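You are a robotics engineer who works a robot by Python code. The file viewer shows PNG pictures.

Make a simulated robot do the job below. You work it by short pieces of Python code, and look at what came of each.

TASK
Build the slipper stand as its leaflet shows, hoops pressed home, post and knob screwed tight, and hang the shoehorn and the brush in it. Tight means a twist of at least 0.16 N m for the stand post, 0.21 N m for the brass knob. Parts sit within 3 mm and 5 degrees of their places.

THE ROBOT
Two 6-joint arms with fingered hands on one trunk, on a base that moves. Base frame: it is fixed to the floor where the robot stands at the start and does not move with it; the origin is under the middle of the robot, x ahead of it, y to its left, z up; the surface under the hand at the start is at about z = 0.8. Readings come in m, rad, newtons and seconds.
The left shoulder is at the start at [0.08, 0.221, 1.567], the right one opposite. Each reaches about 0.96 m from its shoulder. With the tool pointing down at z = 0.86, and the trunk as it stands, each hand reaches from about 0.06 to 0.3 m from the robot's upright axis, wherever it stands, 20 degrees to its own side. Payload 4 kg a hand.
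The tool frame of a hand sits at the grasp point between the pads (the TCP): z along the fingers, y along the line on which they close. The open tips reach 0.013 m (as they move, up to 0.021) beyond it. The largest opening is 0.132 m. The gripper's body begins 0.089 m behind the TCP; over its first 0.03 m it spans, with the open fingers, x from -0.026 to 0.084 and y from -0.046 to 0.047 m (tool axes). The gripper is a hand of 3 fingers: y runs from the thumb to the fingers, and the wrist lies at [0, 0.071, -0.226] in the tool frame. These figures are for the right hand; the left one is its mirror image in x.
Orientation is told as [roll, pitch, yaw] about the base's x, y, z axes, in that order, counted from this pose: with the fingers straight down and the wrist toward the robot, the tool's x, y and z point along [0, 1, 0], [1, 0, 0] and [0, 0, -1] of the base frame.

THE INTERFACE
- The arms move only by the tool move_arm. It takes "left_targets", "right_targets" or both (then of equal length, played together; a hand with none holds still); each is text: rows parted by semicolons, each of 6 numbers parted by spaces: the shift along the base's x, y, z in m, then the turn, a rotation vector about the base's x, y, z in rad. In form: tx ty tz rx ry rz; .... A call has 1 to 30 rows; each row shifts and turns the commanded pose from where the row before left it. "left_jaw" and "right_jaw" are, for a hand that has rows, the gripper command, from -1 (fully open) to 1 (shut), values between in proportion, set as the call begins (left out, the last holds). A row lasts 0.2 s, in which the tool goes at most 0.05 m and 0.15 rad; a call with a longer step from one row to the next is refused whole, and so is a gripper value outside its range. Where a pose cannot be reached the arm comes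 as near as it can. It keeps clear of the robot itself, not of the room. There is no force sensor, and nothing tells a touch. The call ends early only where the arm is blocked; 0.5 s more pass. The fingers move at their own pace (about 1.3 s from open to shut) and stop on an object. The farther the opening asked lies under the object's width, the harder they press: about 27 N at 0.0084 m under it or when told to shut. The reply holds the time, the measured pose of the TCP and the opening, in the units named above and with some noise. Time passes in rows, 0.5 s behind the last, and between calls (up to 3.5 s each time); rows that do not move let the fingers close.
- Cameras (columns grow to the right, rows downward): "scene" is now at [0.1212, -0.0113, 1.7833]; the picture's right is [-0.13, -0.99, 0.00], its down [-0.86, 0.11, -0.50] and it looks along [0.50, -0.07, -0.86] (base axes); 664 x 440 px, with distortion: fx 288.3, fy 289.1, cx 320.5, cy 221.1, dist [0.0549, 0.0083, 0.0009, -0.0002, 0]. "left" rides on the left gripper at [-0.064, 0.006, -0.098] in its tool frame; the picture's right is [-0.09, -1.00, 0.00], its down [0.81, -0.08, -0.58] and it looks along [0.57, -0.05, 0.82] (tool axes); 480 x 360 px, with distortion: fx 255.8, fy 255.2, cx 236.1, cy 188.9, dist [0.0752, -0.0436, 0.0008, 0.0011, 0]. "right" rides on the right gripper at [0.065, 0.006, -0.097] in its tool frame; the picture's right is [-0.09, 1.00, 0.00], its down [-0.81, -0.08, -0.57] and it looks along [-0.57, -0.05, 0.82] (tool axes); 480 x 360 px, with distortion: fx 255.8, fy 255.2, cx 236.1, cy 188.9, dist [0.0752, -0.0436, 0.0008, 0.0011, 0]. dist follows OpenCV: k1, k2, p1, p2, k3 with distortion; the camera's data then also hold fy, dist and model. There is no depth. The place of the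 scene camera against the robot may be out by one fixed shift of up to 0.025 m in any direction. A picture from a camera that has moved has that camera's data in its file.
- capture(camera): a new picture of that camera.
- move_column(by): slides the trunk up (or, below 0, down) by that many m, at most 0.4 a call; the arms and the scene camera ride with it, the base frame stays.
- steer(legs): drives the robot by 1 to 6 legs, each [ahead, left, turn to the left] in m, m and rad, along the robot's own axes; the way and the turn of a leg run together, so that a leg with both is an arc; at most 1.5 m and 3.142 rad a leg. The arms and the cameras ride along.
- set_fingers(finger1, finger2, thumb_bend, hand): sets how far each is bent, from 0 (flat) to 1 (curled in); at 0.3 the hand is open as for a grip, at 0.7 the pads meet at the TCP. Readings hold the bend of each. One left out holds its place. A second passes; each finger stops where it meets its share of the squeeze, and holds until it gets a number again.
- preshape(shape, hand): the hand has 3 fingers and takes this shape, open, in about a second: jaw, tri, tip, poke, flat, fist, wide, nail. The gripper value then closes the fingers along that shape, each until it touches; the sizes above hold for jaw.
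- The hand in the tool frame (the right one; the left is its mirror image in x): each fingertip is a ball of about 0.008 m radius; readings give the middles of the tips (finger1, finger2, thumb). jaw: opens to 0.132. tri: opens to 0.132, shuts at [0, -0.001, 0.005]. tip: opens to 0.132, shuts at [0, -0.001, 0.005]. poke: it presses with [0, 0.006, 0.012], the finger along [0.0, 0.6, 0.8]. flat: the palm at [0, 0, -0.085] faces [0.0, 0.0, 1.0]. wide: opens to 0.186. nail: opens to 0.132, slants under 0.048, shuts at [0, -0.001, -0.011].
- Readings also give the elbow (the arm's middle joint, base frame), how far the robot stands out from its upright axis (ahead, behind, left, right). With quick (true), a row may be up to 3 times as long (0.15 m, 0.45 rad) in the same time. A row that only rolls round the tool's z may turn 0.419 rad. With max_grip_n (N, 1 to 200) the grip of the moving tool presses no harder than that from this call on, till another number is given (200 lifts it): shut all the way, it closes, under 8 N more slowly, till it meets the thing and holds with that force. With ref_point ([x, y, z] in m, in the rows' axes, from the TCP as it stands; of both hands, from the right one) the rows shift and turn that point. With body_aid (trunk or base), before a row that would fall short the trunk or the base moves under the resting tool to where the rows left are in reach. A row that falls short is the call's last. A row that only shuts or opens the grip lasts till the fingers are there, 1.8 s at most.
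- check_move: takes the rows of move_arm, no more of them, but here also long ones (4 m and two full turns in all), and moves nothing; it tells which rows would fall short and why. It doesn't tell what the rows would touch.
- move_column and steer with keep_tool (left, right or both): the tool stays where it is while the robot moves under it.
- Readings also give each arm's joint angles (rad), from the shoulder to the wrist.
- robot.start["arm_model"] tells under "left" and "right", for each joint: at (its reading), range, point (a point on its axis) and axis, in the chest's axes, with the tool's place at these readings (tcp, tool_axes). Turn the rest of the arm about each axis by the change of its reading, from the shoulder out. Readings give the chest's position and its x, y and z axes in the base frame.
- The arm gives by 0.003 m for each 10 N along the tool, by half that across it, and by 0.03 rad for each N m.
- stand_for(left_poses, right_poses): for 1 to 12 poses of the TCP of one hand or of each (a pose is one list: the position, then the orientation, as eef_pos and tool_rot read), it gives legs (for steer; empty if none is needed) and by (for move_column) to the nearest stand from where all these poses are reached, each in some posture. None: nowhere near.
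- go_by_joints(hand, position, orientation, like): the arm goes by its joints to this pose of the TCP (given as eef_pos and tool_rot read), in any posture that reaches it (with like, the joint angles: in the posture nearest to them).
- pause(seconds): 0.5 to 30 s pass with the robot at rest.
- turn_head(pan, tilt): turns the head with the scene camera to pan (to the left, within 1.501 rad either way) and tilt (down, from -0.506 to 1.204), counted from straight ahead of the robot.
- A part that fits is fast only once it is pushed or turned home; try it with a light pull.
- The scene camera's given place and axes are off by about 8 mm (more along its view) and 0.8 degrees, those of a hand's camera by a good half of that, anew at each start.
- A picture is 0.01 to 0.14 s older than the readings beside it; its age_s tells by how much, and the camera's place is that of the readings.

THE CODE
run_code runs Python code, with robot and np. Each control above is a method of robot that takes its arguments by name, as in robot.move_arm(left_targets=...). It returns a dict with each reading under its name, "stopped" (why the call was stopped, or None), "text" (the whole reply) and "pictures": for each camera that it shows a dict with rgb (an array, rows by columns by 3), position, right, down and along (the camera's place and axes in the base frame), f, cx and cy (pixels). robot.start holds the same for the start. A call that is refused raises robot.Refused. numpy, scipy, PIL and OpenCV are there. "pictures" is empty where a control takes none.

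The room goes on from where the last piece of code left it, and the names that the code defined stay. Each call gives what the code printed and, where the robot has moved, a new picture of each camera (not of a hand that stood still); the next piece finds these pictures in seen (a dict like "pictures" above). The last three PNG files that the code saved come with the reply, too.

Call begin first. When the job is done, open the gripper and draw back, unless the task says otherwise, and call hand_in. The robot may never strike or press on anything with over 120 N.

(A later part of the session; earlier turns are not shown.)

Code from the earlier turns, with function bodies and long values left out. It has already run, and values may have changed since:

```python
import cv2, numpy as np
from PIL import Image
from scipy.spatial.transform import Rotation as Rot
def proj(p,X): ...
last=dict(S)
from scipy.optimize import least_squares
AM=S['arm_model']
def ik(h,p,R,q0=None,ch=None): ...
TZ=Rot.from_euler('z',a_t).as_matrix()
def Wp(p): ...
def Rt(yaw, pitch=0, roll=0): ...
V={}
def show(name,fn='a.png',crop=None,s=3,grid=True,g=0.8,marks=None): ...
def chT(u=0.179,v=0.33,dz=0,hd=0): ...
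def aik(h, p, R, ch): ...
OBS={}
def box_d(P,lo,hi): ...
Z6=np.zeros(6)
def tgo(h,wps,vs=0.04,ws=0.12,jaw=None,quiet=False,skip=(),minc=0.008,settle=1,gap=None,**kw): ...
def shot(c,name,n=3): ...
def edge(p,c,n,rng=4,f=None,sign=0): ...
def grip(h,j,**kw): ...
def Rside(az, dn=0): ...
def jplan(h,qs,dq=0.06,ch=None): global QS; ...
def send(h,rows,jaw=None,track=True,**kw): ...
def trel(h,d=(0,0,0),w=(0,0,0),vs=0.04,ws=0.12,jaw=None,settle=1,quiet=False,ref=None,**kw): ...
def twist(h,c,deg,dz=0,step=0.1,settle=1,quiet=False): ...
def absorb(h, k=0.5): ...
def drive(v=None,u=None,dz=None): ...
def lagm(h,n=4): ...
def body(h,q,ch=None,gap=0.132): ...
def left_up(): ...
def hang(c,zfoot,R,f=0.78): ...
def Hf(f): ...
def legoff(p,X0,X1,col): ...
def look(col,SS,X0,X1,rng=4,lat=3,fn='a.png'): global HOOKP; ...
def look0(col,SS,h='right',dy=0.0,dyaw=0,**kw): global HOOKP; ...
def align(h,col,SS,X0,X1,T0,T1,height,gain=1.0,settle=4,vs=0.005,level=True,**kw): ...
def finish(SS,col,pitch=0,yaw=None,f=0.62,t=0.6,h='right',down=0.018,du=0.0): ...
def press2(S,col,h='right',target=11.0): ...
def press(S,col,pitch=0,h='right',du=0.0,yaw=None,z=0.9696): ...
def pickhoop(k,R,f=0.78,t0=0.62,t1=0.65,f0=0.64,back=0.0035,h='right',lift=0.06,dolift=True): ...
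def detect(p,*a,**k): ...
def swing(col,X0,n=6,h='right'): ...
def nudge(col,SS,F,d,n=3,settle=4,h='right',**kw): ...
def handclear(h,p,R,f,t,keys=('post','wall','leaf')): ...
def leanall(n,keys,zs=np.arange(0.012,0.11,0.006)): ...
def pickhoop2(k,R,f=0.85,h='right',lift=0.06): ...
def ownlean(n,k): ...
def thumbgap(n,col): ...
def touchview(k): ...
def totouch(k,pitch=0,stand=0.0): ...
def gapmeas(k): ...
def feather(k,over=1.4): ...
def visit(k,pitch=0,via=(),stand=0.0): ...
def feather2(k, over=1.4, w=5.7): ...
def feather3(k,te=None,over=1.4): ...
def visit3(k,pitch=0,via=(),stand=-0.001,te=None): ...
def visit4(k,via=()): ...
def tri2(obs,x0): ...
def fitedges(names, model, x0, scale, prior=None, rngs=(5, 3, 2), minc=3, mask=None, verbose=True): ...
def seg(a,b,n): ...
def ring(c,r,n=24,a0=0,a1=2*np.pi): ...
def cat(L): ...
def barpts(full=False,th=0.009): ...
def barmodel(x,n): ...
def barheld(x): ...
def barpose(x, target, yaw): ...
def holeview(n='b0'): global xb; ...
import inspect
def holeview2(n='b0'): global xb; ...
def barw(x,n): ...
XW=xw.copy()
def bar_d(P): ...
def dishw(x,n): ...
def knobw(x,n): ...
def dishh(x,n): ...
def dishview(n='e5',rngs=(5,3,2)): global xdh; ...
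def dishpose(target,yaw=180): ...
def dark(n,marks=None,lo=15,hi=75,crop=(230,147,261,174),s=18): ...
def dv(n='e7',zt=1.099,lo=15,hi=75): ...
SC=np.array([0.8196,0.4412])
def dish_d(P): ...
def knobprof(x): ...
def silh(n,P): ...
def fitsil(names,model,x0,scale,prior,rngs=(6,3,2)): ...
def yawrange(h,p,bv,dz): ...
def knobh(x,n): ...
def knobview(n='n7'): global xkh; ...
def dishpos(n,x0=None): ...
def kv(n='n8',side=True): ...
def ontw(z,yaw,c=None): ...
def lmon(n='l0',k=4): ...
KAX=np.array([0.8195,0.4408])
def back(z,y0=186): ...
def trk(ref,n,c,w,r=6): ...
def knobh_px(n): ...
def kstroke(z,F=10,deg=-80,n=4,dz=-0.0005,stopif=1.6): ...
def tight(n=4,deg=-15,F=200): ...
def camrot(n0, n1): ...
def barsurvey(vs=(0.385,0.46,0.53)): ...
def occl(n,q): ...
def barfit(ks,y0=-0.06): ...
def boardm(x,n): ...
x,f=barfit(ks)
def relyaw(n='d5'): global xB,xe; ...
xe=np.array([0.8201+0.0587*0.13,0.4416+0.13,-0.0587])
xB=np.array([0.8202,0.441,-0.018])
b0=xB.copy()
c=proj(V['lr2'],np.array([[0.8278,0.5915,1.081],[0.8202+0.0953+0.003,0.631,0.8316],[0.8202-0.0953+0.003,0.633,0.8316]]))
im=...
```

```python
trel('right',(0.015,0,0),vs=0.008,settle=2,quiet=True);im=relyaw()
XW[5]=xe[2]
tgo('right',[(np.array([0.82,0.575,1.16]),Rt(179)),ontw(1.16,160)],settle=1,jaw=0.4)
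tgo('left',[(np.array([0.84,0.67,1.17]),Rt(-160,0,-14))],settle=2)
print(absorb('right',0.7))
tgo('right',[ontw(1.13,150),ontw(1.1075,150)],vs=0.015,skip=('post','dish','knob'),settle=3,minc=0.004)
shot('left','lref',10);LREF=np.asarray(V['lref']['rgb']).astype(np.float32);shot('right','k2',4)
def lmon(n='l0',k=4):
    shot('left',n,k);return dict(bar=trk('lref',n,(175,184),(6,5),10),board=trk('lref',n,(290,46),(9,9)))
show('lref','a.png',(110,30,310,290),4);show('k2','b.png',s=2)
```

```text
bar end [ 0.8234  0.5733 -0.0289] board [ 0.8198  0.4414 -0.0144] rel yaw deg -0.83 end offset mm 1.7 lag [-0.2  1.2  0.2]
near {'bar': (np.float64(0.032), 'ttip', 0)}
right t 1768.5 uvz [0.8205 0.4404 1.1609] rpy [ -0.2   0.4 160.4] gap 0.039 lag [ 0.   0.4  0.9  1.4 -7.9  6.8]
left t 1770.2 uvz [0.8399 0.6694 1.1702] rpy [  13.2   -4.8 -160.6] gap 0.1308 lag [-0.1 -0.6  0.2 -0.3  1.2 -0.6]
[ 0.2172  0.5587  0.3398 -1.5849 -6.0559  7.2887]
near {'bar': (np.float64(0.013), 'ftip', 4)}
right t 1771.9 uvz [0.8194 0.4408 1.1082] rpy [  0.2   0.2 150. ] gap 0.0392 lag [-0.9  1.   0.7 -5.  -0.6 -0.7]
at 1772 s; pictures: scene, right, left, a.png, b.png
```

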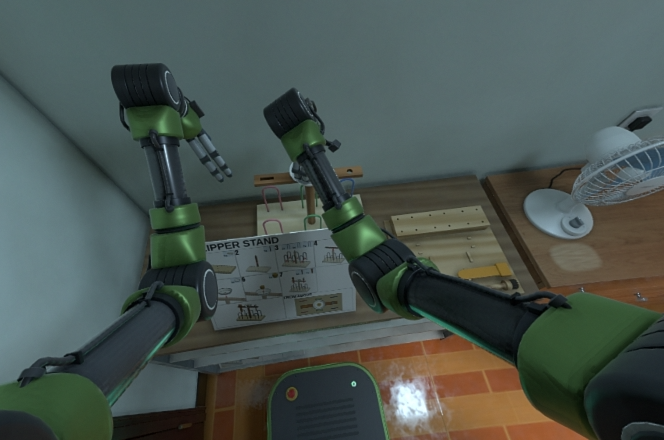

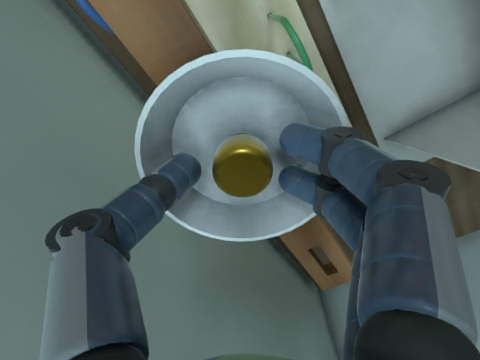

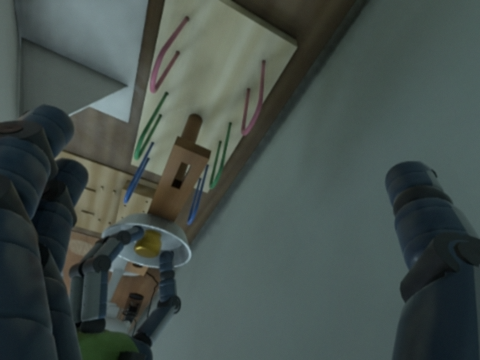

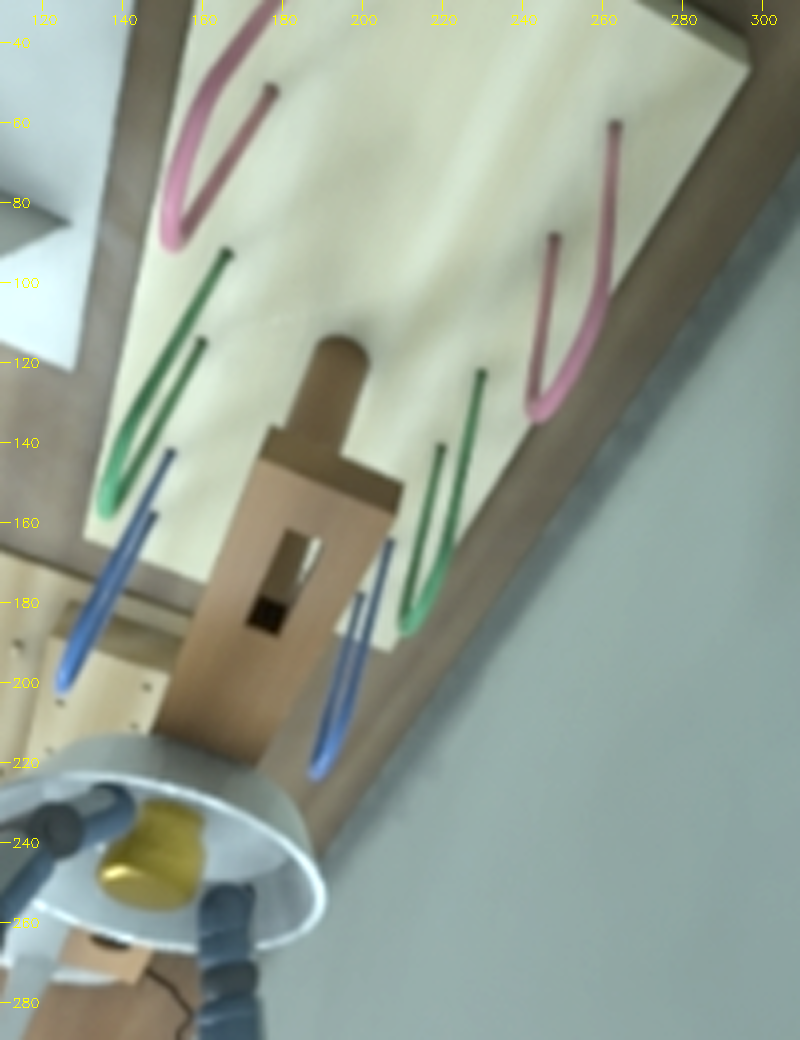

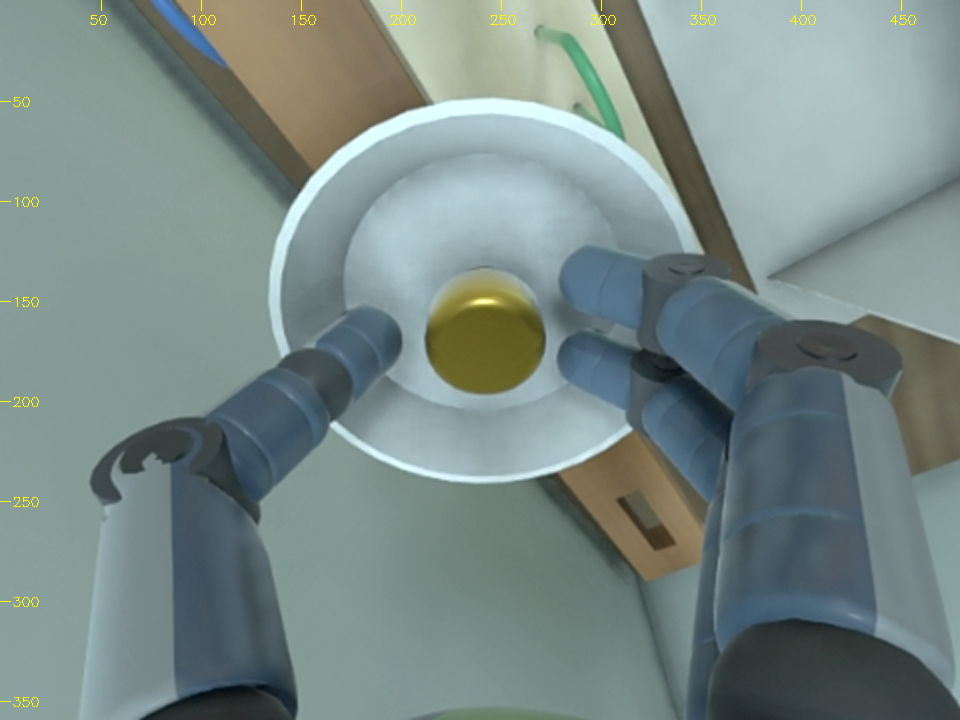

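```python
def prove(deg):
    back(1.1075,150)
    send('right',[Z6],jaw=1,max_grip_n=200);send('right',[Z6])
    for i in range(int(round(deg/2))):
        twist('right',KAX,-2,0,step=0.06,settle=1,quiet=True);m=lmon(k=2)
        if abs(m['bar'][0]-m['board'][0])>1.0: print('  bar turns at',2*i+2);break
    send('right',[Z6]);l2=lagm('right',1);b=last['right_bend'];m=lmon(k=3)
    send('right',[Z6],jaw=0.4);send('right',[Z6]*2);l3=lagm('right',1);m2=lmon(k=3)
    print(deg,'lag',l2,'spring-back',(l2-l3).round(1),b,m,m2);return (l2-l3)[5],m2
for dg in (2,4,6,10):
    sb,m=prove(dg)
    if sb>7.8 or abs(m['bar'][0]-m['board'][0])>1.0: break
```

```text
2 lag [ 0.   0.2 -0.6 -3.3  3.2  4.6] spring-back [ 0.7  0.4 -1.2  0.8  2.9  3.8] [0.64, 0.64, 0.63] {'bar': array([-0.61, -0.09]), 'board': array([-0.18, -0.03])} {'bar': array([0.04, 0.04]), 'board': array([-0.05, -0.03])}
4 lag [-1.5 -0.2  0.4  4.9  4.9  5.2] spring-back [-1.2 -1.   0.6  3.7  2.3  3.1] [0.65, 0.64, 0.62] {'bar': array([ 0.25, -0.03]), 'board': array([-0.06, -0.08])} {'bar': array([0.02, 0.33]), 'board': array([-0.35,  0.45])}
6 lag [ 0.  -0.2 -1.1 -1.4  4.5  7.9] spring-back [-0.8 -1.1 -1.9  0.4  2.4  5.6] [0.64, 0.63, 0.63] {'bar': array([-0.18,  0.08]), 'board': array([-0.46,  0.13])} {'bar': array([0.01, 0.38]), 'board': array([-0.34,  0.46])}
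10 lag [-1.2 -1.6 -0.3 -3.   5.  10.9] spring-back [-0.8 -2.1 -0.8 -0.4  2.2  6.9] [0.65, 0.63, 0.63] {'bar': array([0.76, 0.04]), 'board': array([-0.16,  0.1 ])} {'bar': array([0.17, 0.39]), 'board': array([-0.31,  0.45])}
at 1806 s; pictures: scene, right
```

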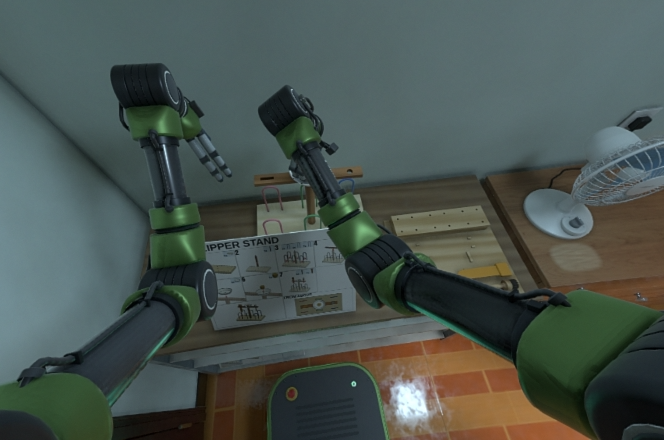

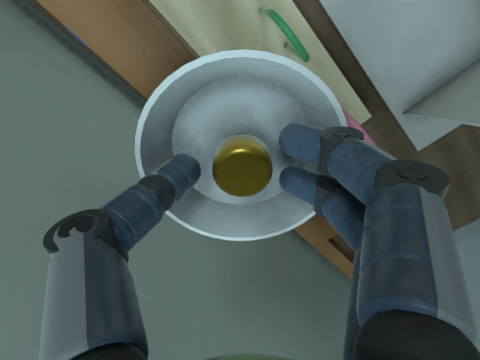

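```python
trel('right',(0,0,0.055),vs=0.02,settle=1,quiet=True)
tgo('right',[(np.array([0.80,0.42,1.19]),Rt(180))],settle=1,jaw=-1)
tgo('left',[(np.array([0.82,0.76,1.24]),Rt(-148,0,-6))],settle=1)
drive(v=-0.02,dz=-0.1)
tgo('right',[(np.array([0.62,-0.08,1.05]),Rt(180)),(np.array([0.54,-0.11,0.96]),Rt(180))],settle=3);shot('right','a0',5)
tgo('right',[(np.array([0.54,-0.05,0.92]),Rt(180))],settle=3);shot('right','a1',5)
tgo('right',[(np.array([0.54,-0.115,0.90]),Rt(180))],settle=3);shot('right','a2',5)
shot('scene','s0',5)
Image.fromarray(np.vstack([np.hstack([show(k,None,s=1.8) for k in ks]) for ks in (('a0','a1'),('a2','a2'))])).save('a.png')
```

```text
right t 1808.4 uvz [0.7993 0.4193 1.1901] rpy [   0.2    0.  -180. ] gap 0.1306 lag [-0.7 -0.7  0.1 -3.  -0.   0.7]
left t 1809.7 uvz [0.8205 0.7614 1.2411] rpy [   5.2   -3.2 -148.1] gap 0.1308 lag [ 0.5  1.4  1.1 -1.2 -0.1  0.9]
base [ 0.1836 -0.017   1.4694] heading -0.37
right t 1817.5 uvz [ 0.5389 -0.1117  0.9608] rpy [  0.    0.  179.9] gap 0.1306 lag [-1.1 -1.7  0.8 -0.   0.  -1.3]
right t 1819.3 uvz [ 0.54   -0.0516  0.9207] rpy [  0.    0.  179.9] gap 0.1306 lag [-0.  -1.6  0.7  0.   0.  -1.3]
right t 1820.3 uvz [ 0.5391 -0.1162  0.9003] rpy [ -0.1  -0.1 179.9] gap 0.1306 lag [-0.9 -1.2  0.3  2.   1.  -1.3]
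at 1820 s; pictures: scene, right, left, a.png
```

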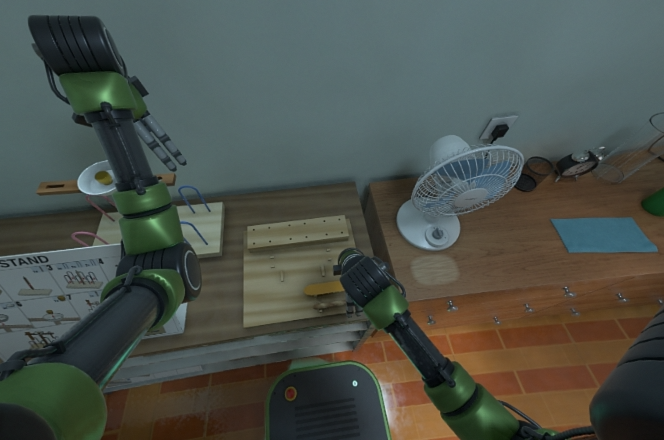

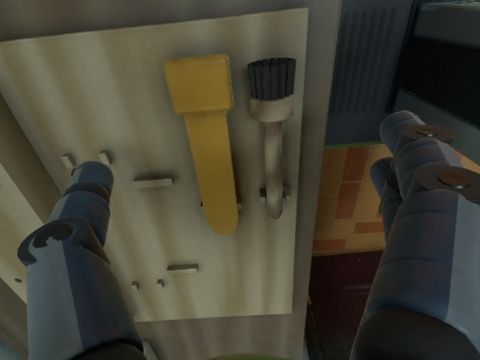

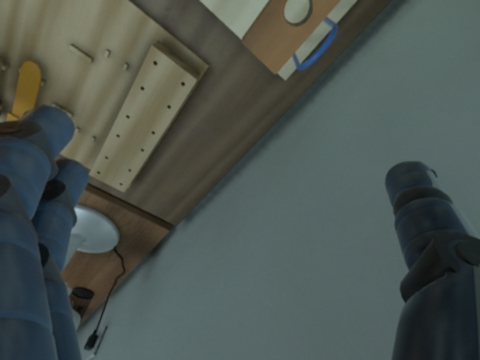

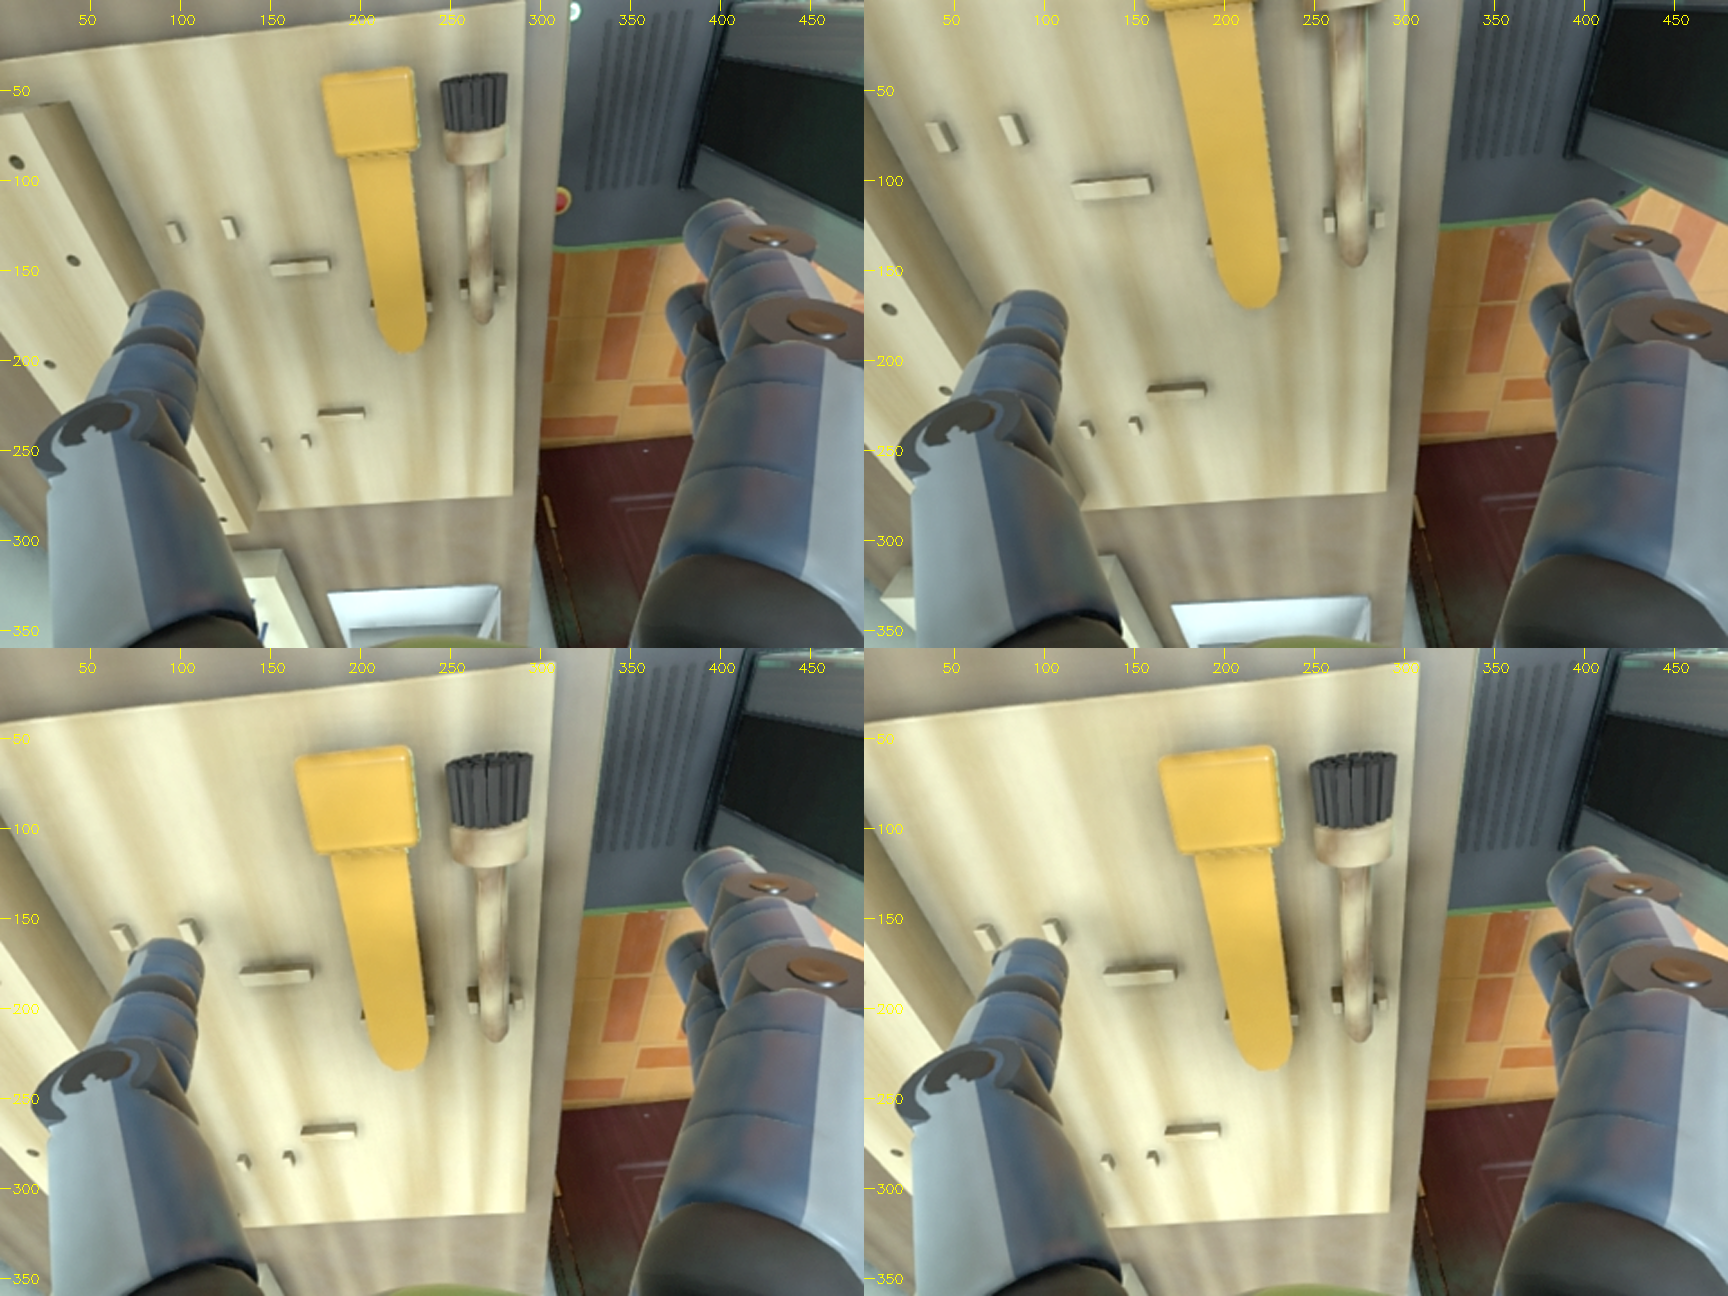

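```python
tgo('right',[(np.array([0.66,-0.115,0.885]),Rt(180))],settle=3);shot('right','a3',5)
tgo('right',[(np.array([0.66,-0.05,0.885]),Rt(180))],settle=3);shot('right','a4',5)
try:
    tgo('right',[(np.array([0.56,-0.07,0.90]),Rt(180)),(np.array([0.50,-0.08,0.90]),Rt(130))],settle=3);shot('right','a5',5)
except RuntimeError as e: print(e);shot('right','a5',5)
Image.fromarray(np.vstack([np.hstack([show(k,None,s=1.8) for k in ks]) for ks in (('a3','a4'),('a5','a5'))])).save('a.png')
```

```text
near {'rack': (np.float64(0.029), 'ttip', 3)}
right t 1821.9 uvz [ 0.6609 -0.1169  0.8862] rpy [  0.    0.  179.9] gap 0.1306 lag [ 0.9 -1.9  1.2  0.   0.  -1.3]
near {'rack': (np.float64(0.029), 'ttip', 0)}
right t 1823.1 uvz [ 0.6605 -0.0522  0.8855] rpy [  0.    0.  179.9] gap 0.1306 lag [ 0.5 -2.2  0.5  0.   0.  -1.3]
near {'rack': (np.float64(0.037), 'ttip', 0)}
right t 1825.9 uvz [ 0.5001 -0.082   0.9004] rpy [ -0.1  -0.1 130.2] gap 0.1306 lag [ 0.1 -2.   0.4  1.4 -0.1  3.3]
at 1826 s; pictures: scene, right, a.png
```

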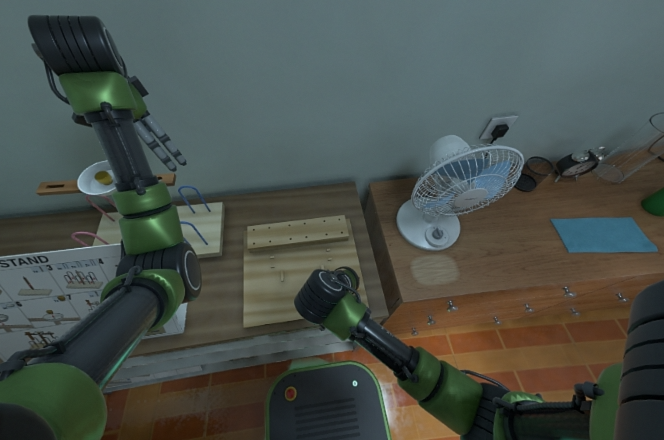

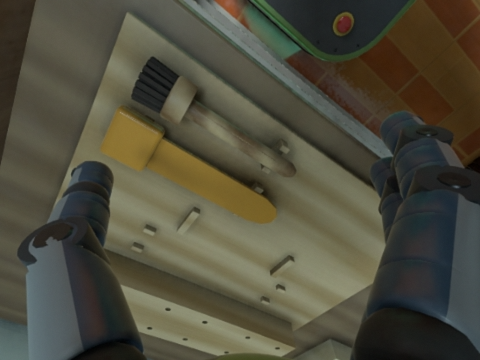

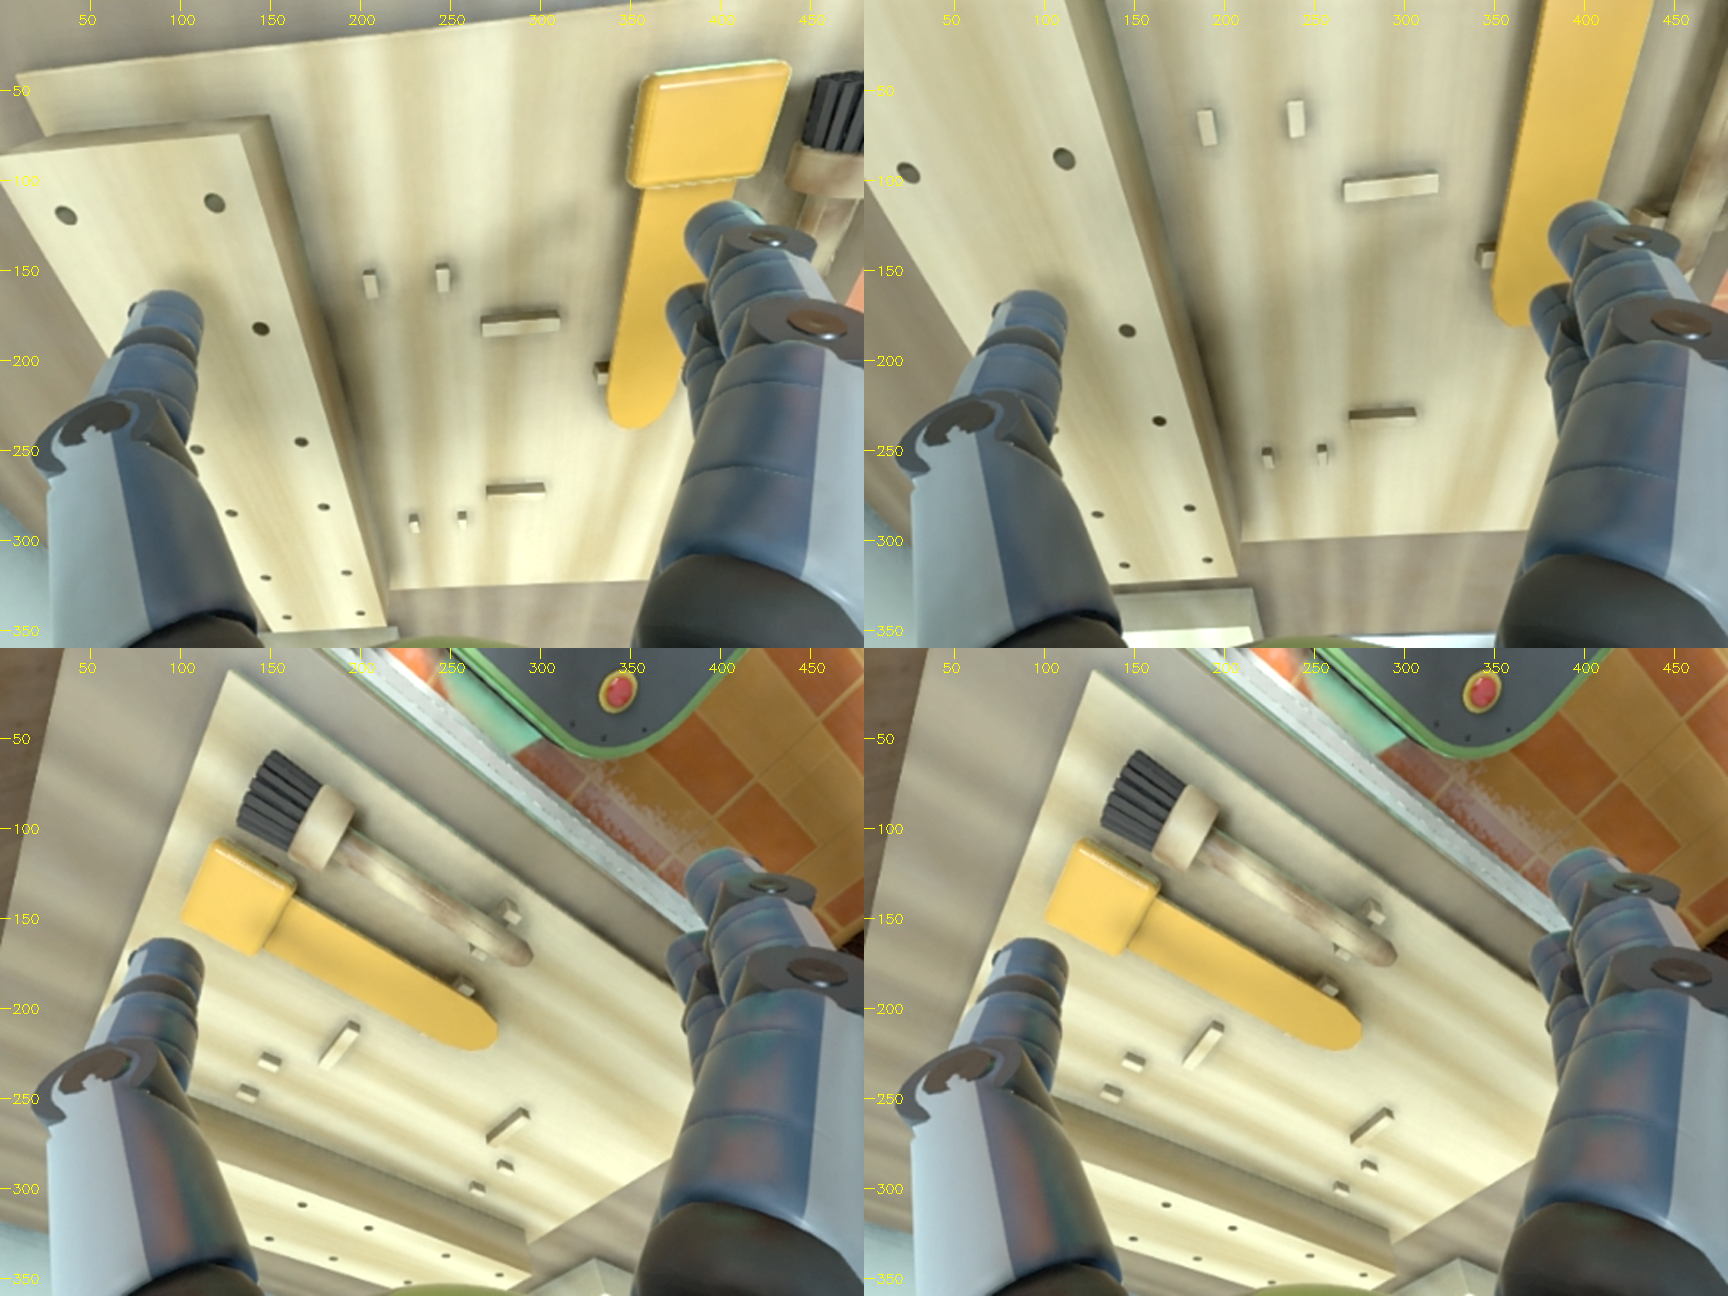

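```python
from scipy.spatial import ConvexHull
def handmask(n):
    return None
def hullpts(q,step=5):
    hq=q[ConvexHull(q).vertices];E=np.roll(hq,-1,0)-hq;L=np.linalg.norm(E,axis=1);cs=np.r_[0,np.cumsum(L)];s=np.arange(step/2,cs[-1],step);i=np.searchsorted(cs,s)-1
    P=hq[i]+E[i]*((s-cs[i])/L[i])[:,None];N=np.c_[E[i,1],-E[i,0]]/L[i][:,None];return hq,P,N
def fitparts(names,parts,x0,scale,prior,rngs=(6,3,2),f=None,mask=None,minc=3,step=4,verbose=True):
    x=np.array(x0,float)
    for rng in rngs:
        O=[]
        for n in names:
            Q=[proj(V[n],P) for P in parts(x,n)];Hs=[hullpts(q,step) for q in Q]
            for k,(hq,P,N) in enumerate(Hs):
                es=[];ns=[]
                for p,nn in zip(P,N):
                    if any(cv2.pointPolygonTest(h2[0].astype(np.float32),(float(p[0]),float(p[1])),True)>-2 for j,h2 in enumerate(Hs) if j!=k): continue
                    if mask is not None and not mask(n,p): continue
                    r=edge(V[n],p,nn,rng,f=f)
                    if r is not None and r[1]>minc: es.append(r[0]@nn);ns.append(nn)
                if es: O.append((n,k,np.array(es),np.array(ns)))
        def res(xx):
            c={n:[proj(V[n],P) for P in parts(xx,n)] for n in names}
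            return np.concatenate([(c[n][k]@ns.T).max(0)-es for n,k,es,ns in O]+[(xx-np.array(x0))/np.array(prior)*0.3])
        s=least_squares(res,x,x_scale=scale,loss='soft_l1',f_scale=0.4);x=s.x
    if verbose: print('n',sum(len(o[2]) for o in O),'res',np.median(abs(s.fun)).round(2))
    return x
def outl(n,parts): return np.vstack([hullpts(proj(V[n],P),5)[1] for P in parts])
def rbox(c,sz,r):
    d=np.array([[a,b,cc] for a in(-1,0,1) for b in(-1,0,1) for cc in(-1,0,1) if(a,b,cc)!=(0,0,0)],float);d/=np.linalg.norm(d,axis=1)[:,None]
    return np.vstack([np.array(c)+np.array([a,b,cc])*(np.array(sz)/2-r)+r*d[(d*[a,b,cc]>=0).all(1)] for a in(-1,1) for b in(-1,1) for cc in(-1,1)])
# shoehorn frame: origin at the head's shoulder, x across the width, y toward the tip, z the thickness
def hornparts(s):
    hw,hl,ht,bw,bl,bt,tw,tl=s
    prof=[(bw/2,-0.002),(bw/2,bl-tl),(tw/2+(bw-tw)/2*0.6,bl-tl*0.35),(tw/2,bl)]
    return [rbox([0,-hl/2,0],[hw,hl,ht],0.003),np.array([[a*w,y,b*bt/2] for w,y in prof for a in(-1,1) for b in(-1,1)])]
def hornw(x,n):
    R=Rot.from_rotvec([x[4],0,x[3]]).as_matrix();return [x[:3]+P@R.T for P in hornparts(x[5:])]
yel=lambda v:(v[:,0]-v[:,2])/(v.sum(1)+30)*300
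def nofinger(n,p): return not ((p[0]<120 and p[1]>155) or (p[0]>362 and p[1]>104))
print(tri2([('a0',(211,85)),('a2',(205,113)),('a3',(381,102)),('a5',(153,153))],[0.565,-0.12,0.82]),tri2([('a0',(225,195)),('a2',(224,234)),('a3',(350,238)),('a1',(217,171))],[0.565,0.01,0.82]))
AK=['a0','a1','a2','a3','a4','a5']
xh0=np.array([0.566,-0.118,0.818,0,0,0.044,0.037,0.018,0.033,0.127,0.004,0.012,0.02])
xh=fitparts(AK,hornw,xh0,[1e-3]*3+[1e-2]*2+[1e-3]*8,[0.01]*3+[0.05]*2+[0.01]*5+[0.003,0.005,0.005],rngs=(8,5,3,2),f=yel,mask=nofinger);print(xh)
Image.fromarray(np.hstack([show(k,None,c,3,marks=outl(k,hornw(xh,k))) for k,c in (('a2',(150,20,300,260)),('a3',(310,20,460,260)),('a5',(80,20,310,260)))])).save('a.png')
```

```text
(array([ 0.5648, -0.1197,  0.8201]), np.float64(1.5)) (array([0.5657, 0.0071, 0.8206]), np.float64(0.87))
n 564 res 0.28
[ 0.5648 -0.1212  0.8206  0.0014 -0.0063  0.0427  0.0348  0.0103  0.0325  0.128   0.0015  0.0108  0.0204]
at 1826 s; pictures: a.png
```

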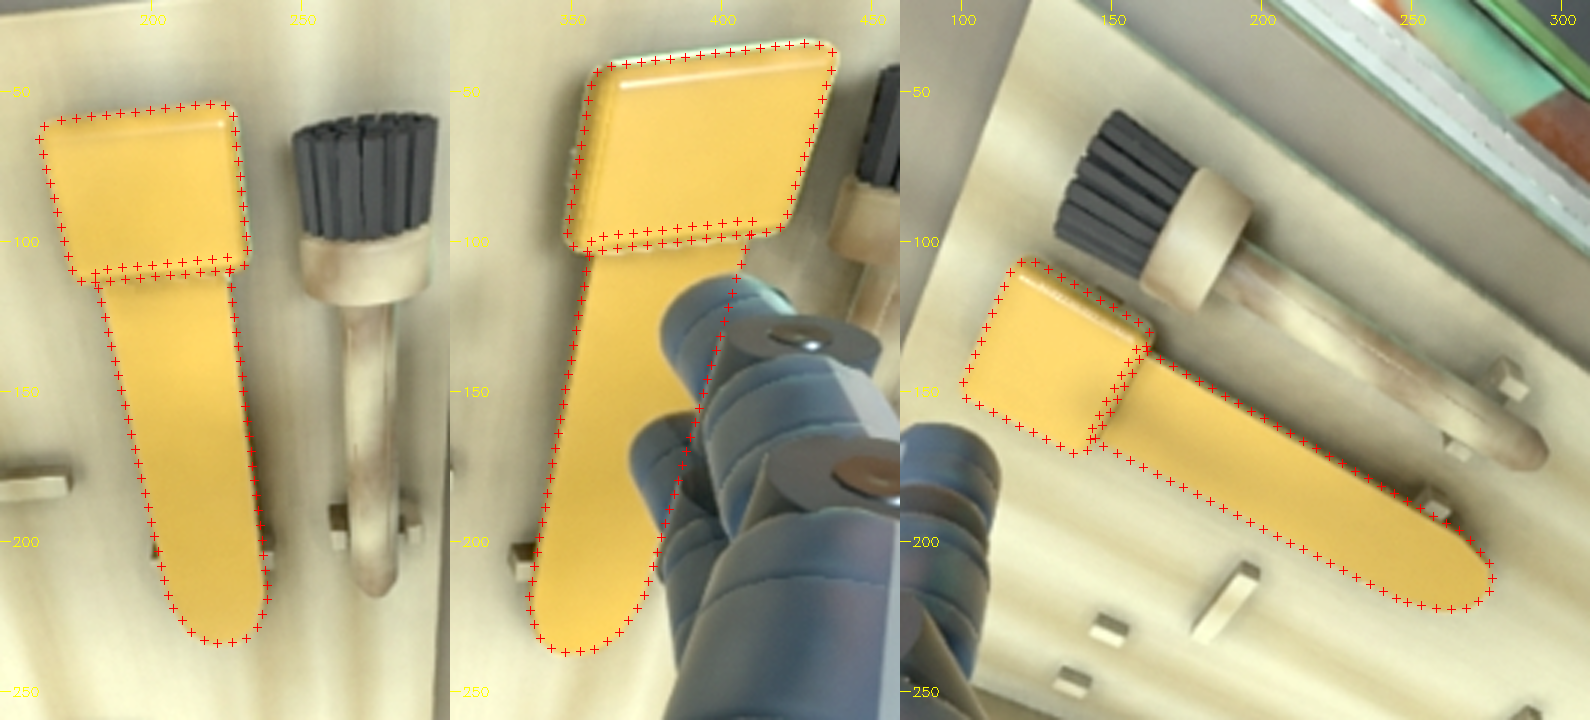

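```python
def cyl(y0,r0,y1,r1,n=24):
    t=np.linspace(0,2*np.pi,n,endpoint=False);return np.vstack([np.c_[r*np.cos(t),y+0*t,r*np.sin(t)] for y,r in((y0,r0),(y1,r1))])
def brushparts(s):
    fr,fl,br,bl,hr,hl=s
    return [cyl(0,fr,-fl,fr),cyl(-fl,fr-0.001,-fl-bl,br),np.vstack([cyl(-0.001,hr,hl-0.009,hr),cyl(hl,hr*0.5,hl,0.001)])]
def brushw(x,n):
    R=Rot.from_rotvec([x[4],0,x[3]]).as_matrix();return [x[:3]+P@R.T for P in brushparts(x[5:])]
print(tri2([('a0',(264,90)),('a2',(272,119)),('a5',(190,109))],[0.512,-0.11,0.82]),tri2([('a0',(269,178)),('a2',(274,217)),('a1',(272,146)),('a5',(294,171))],[0.512,-0.01,0.82]))
BK=['a0','a1','a2','a5']
xr0=np.array([0.5125,-0.113,0.822,0,0,0.0155,0.014,0.015,0.026,0.0065,0.10])
xr=fitparts(BK,brushw,xr0,[1e-3]*3+[1e-2]*2+[1e-3]*6,[0.01]*3+[0.05]*2+[0.005]*6,rngs=(6,4,3,2),mask=nofinger,minc=4);print(xr)
Image.fromarray(np.hstack([show(k,None,c,3.5,marks=outl(k,brushw(xr,k))) for k,c in (('a0',(220,20,320,230)),('a2',(220,20,320,230)),('a5',(110,20,320,230)))])).save('a.png')
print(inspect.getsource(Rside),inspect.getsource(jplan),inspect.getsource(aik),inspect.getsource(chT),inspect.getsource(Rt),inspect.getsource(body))
```

```text
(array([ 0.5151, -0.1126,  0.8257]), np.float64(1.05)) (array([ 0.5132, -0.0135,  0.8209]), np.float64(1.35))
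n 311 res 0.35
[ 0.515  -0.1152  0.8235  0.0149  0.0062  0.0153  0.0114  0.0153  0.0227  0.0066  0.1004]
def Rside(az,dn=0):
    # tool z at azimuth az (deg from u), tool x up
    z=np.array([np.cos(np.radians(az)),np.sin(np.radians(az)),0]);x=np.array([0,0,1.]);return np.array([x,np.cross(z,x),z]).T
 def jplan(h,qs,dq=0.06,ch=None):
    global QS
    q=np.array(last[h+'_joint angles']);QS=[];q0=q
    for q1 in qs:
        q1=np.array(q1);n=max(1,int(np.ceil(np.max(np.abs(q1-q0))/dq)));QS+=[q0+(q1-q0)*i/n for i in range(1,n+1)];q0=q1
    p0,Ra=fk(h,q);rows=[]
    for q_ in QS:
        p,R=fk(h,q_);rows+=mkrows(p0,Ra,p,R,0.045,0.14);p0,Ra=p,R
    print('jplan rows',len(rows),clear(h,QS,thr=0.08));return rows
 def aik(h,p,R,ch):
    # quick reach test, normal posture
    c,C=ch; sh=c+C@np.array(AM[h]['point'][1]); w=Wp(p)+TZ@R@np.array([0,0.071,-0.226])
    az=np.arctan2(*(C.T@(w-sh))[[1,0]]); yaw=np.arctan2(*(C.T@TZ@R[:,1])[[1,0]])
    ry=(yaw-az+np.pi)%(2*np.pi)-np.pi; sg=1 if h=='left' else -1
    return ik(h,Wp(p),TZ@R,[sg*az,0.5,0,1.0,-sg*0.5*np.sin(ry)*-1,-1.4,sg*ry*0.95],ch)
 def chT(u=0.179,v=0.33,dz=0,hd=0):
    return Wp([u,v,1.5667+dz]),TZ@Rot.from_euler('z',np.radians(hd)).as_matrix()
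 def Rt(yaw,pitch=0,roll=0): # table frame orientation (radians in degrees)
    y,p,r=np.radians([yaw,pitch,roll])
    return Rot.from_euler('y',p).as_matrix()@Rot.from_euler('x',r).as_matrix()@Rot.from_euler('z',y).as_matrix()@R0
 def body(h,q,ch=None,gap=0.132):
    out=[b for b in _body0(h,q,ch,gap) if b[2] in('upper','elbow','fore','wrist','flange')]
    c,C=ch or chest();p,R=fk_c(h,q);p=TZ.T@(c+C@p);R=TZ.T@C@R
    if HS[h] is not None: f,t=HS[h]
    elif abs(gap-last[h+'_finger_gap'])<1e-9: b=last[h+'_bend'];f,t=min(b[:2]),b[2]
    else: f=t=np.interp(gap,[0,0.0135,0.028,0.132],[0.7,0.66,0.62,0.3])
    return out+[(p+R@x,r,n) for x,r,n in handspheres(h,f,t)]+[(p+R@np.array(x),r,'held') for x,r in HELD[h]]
at 1826 s; pictures: a.png
```

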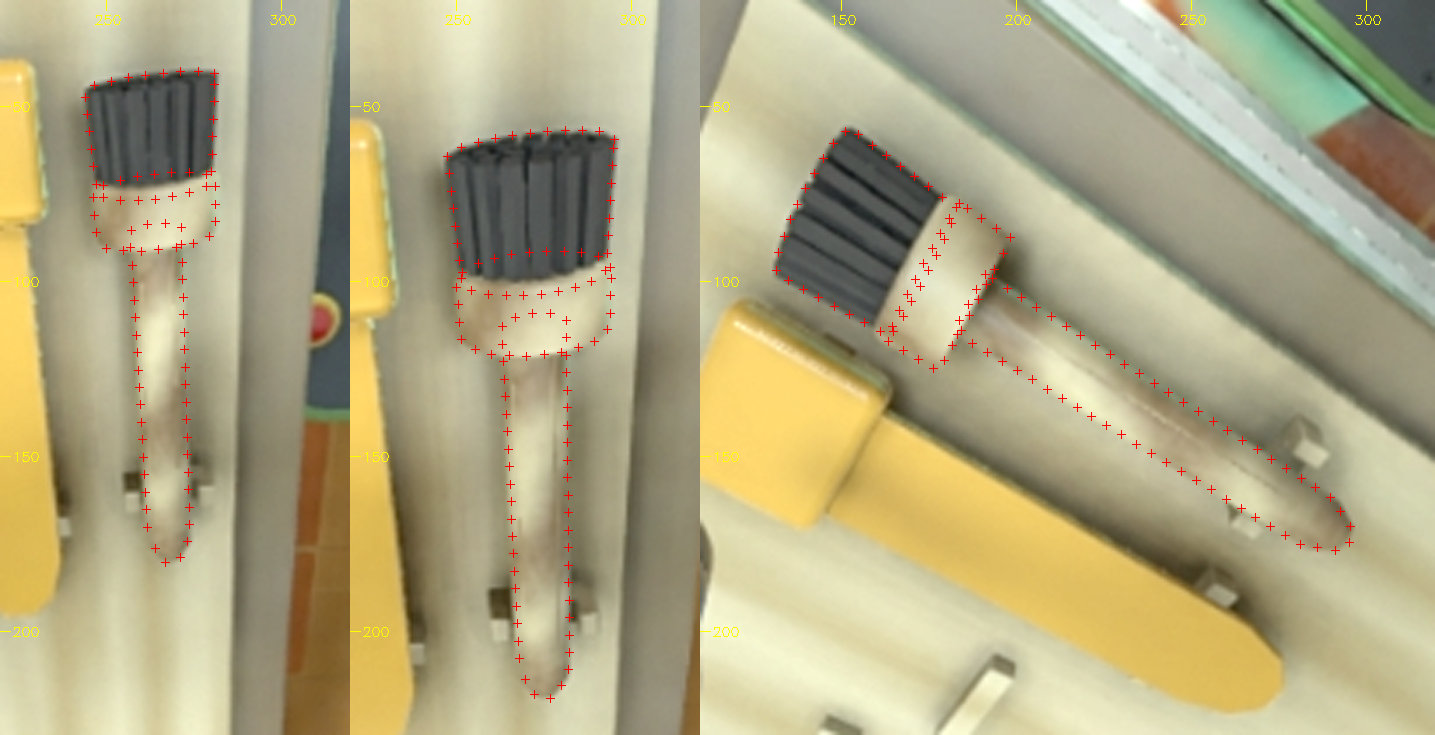

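```python
print({h:np.round(AM[h]['range'],2).tolist() for h in AM})
print(last['right_joint angles'],last['left_joint angles'])
rng_=np.random.default_rng(0)
def mik(h,p,R,ch,n=12,q0=None):
    lo,hi=np.array(AM[h]['range']).T;out=[]
    for i in range(n):
        s=lo+(hi-lo)*rng_.uniform(0.2,0.8,7) if q0 is None or i else q0
        q,e,m=ik(h,Wp(p),TZ@R,s,ch)
        if e<1e-3: out.append((m,q))
    out.sort(key=lambda z:-z[0]);return out
import time;t0=time.time()
SLOT=np.r_[SC,0]+Rot.from_euler('z',XW[5]).apply([0,0.1157,0]);print(SLOT)
for bv in (0.45,0.6,0.75):
  for pit in (-90,-65):
    s=[]
    for z in (1.10,1.235):
        o=mik('right',np.r_[SLOT[:2],z],Rt(270,pit),chT(0.183,bv,-0.1),6);s.append((round(o[0][0],2),np.round(o[0][1],2).tolist()) if o else None)
    print(bv,pit,s)
print(time.time()-t0)
```

```text
{'left': [[-1.87, 1.87], [-1.15, 2.16], [0.0, 0.0], [0.03, 2.57], [-2.86, 2.86], [-2.01, 2.01], [-3.0, 3.0]], 'right': [[-1.87, 1.87], [-1.15, 2.16], [0.0, 0.0], [0.03, 2.57], [-2.86, 2.86], [-2.01, 2.01], [-3.0, 3.0]]}
[-0.831, -0.248, 0.0, 2.019, -0.714, -1.801, -1.606] [0.119, 0.614, 0.0, 1.817, -0.204, -1.801, -2.772]
[0.8229 0.5569 0.    ]
0.45 -90 [(np.float64(1.0), [-0.65, 0.12, 0.0, 1.57, 0.41, -0.12, 1.16]), (np.float64(0.69), [-0.65, 0.18, 0.0, 1.88, 0.11, -0.5, 1.48])]
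0.45 -65 [(np.float64(0.82), [-0.62, 0.19, 0.0, 1.74, 0.19, -0.71, 1.68]), (np.float64(0.61), [-0.62, 0.35, 0.0, 1.96, 0.14, -1.07, 1.76])]
0.6 -90 [(np.float64(0.79), [-0.31, -0.07, 0.0, 1.78, 1.25, -0.41, 0.35]), (np.float64(0.47), [-0.31, 0.01, 0.0, 2.09, 0.68, -0.65, 1.0])]
0.6 -65 [(np.float64(0.61), [-0.29, 0.02, 0.0, 1.96, 0.58, -0.87, 1.3]), (np.float64(0.39), [-0.29, 0.2, 0.0, 2.18, 0.46, -1.22, 1.53])]
0.75 -90 [(np.float64(0.75), [0.13, -0.11, 0.0, 1.81, 1.44, -0.83, 0.19]), (np.float64(0.43), [0.13, -0.02, 0.0, 2.13, 1.13, -0.95, 0.69])]
0.75 -65 [(np.float64(0.57), [0.12, -0.01, 0.0, 1.99, 0.92, -1.13, 0.98]), (np.float64(0.35), [0.12, 0.17, 0.0, 2.22, 0.82, -1.39, 1.31])]
4.438131809234619
at 1826 s; pictures: none, as the robot has not moved
```

```python
def brush_d(P,x=None):
    x=xr if x is None else x;R=Rot.from_rotvec([x[4],0,x[3]]).as_matrix();Q=(np.asarray(P)-x[:3])@R;r=np.hypot(Q[:,0],Q[:,2]);y=Q[:,1]
    def cd(y0,y1,rr): a=r-rr;b=np.maximum(y0-y,y-y1);return np.minimum(np.maximum(a,b),0)+np.hypot(np.maximum(a,0),np.maximum(b,0))
    return np.minimum(cd(-0.0345,0,0.0155),cd(0,0.1,0.0067))
def horn_d(P,x=None):
    x=xh if x is None else x;R=Rot.from_rotvec([x[4],0,x[3]]).as_matrix();Q=(np.asarray(P)-x[:3])@R
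    return np.minimum(box_d(Q,[-0.0215,-0.035,-0.0055],[0.0215,0,0.0055]),box_d(Q,[-0.01625,0,-0.002],[0.01625,0.128,0.002]))
OBS['brush']=brush_d;OBS['horn']=horn_d
G=np.array([xh[0]+0.001,-0.091,xh[2]+0.0048])
print(handclear('right',G,Rt(180),0.585,0.585,('brush','horn')))
tgo('right',[(np.r_[G[:2],0.89],Rt(180))],settle=1,jaw=0.38)
tgo('right',[(np.r_[G[:2],0.855],Rt(180))],settle=3,skip=('table',));print(absorb('right',0.7));shot('right','a6',5)
x1=fitparts(['a6'],lambda x,n:hornw(np.r_[x[:2],xh[2],x[2],xh[4:]],n),xh[[0,1,3]],[1e-3,1e-3,1e-2],[0.01,0.01,0.05],f=yel);print(x1,xh[[0,1,3]])
show('a6','a.png',s=2,marks=np.vstack([outl('a6',hornw(xh,'a6')),outl('a6',brushw(xr,'a6'))]))
```

```text
{'brush': (3.1, 'ftip'), 'horn': (2.7, 'ftip')}
right t 1828.3 uvz [ 0.5659 -0.0915  0.8922] rpy [  -0.1    0.2 -179.9] gap 0.0394 lag [ 0.  -0.5  2.2  1.  -3.   1.7]
near {'brush': (np.float64(0.014), 'ftip', 0), 'horn': (np.float64(0.022), 'ftip', 0)}
right t 1829.2 uvz [ 0.5656 -0.0927  0.8577] rpy [   0.1    0.2 -180. ] gap 0.0393 lag [-0.3 -1.7  2.7 -1.  -3.   0.7]
[-0.753  -1.7211  2.2256 -0.2037 -1.4262  0.8643]
n 145 res 0.28
[ 0.5646 -0.1209 -0.0027] [ 0.5648 -0.1212  0.0014]
at 1829 s; pictures: scene, right, a.png
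```

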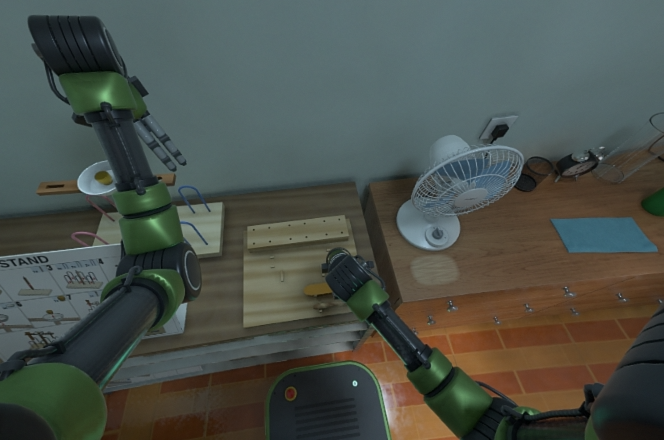

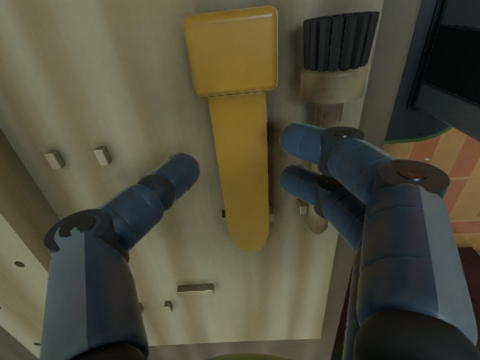

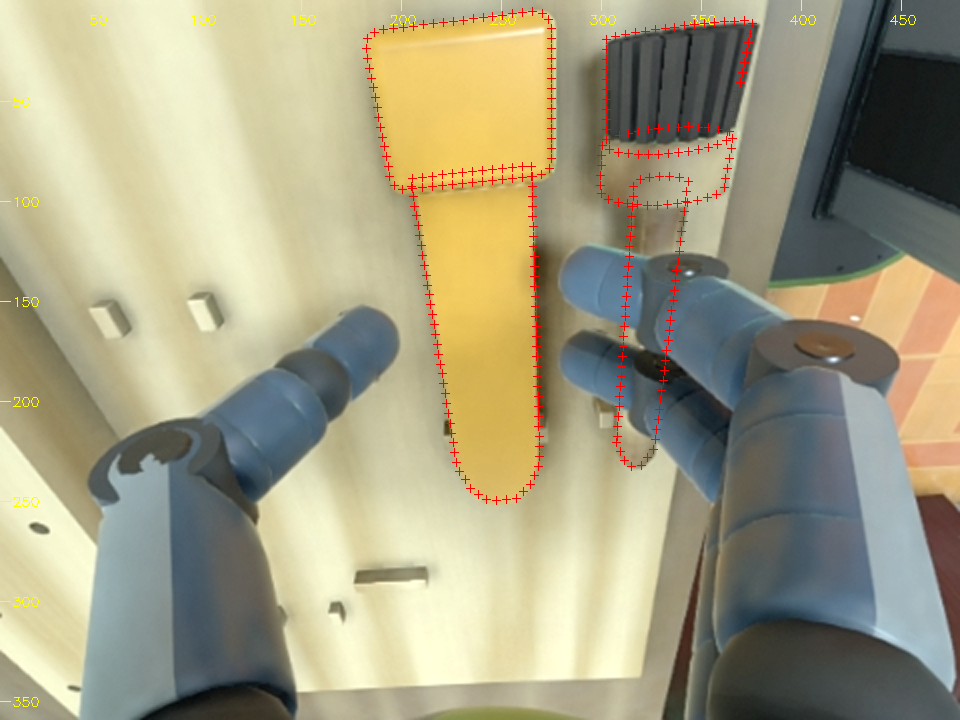

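```python
tgo('right',[(G,Rt(180))],vs=0.01,settle=3,skip=('table','horn'),minc=0.001);print(lagm('right',1))
l=lagm('right',1)
if abs(l[2])>0.8: trel('right',(0,0,-l[2]/1000),settle=2)
grip('right',1,max_grip_n=9);shot('right','a6',4)
trel('right',(0.013,0,0.0005),vs=0.004,settle=2);shot('right','a7',4)
Image.fromarray(np.hstack([show(k,None,(120,0,400,300),3) for k in('a6','a7')])).save('a.png')
```

```text
near {'brush': (np.float64(0.003), 'ftip', 3)}
right t 1830.9 uvz [ 0.5669 -0.091   0.825 ] rpy [  -0.1    0.2 -179.9] gap 0.0394 lag [ 1.  -0.  -0.4  1.  -3.   1.7]
[ 0.8 -0.3 -0.8  1.1 -1.2  1.5]
right t 1832.5 uvz [ 0.5668 -0.0911  0.8249] rpy [  -0.1    0.2 -180. ] gap 0.029 lag [ 0.9 -0.2 -0.5  1.  -3.   0.7]
  tips [[0.0119, 0.0226, 0.0047], [-0.0121, 0.022, 0.005], [0.0006, -0.0234, 0.0042]]
right t 1833.8 uvz [ 0.5786 -0.0907  0.8248] rpy [  -0.1    0.1 -180. ] gap 0.029 lag [-0.2  0.2 -1.   1.  -1.   0.7]
at 1834 s; pictures: scene, right, a.png
```

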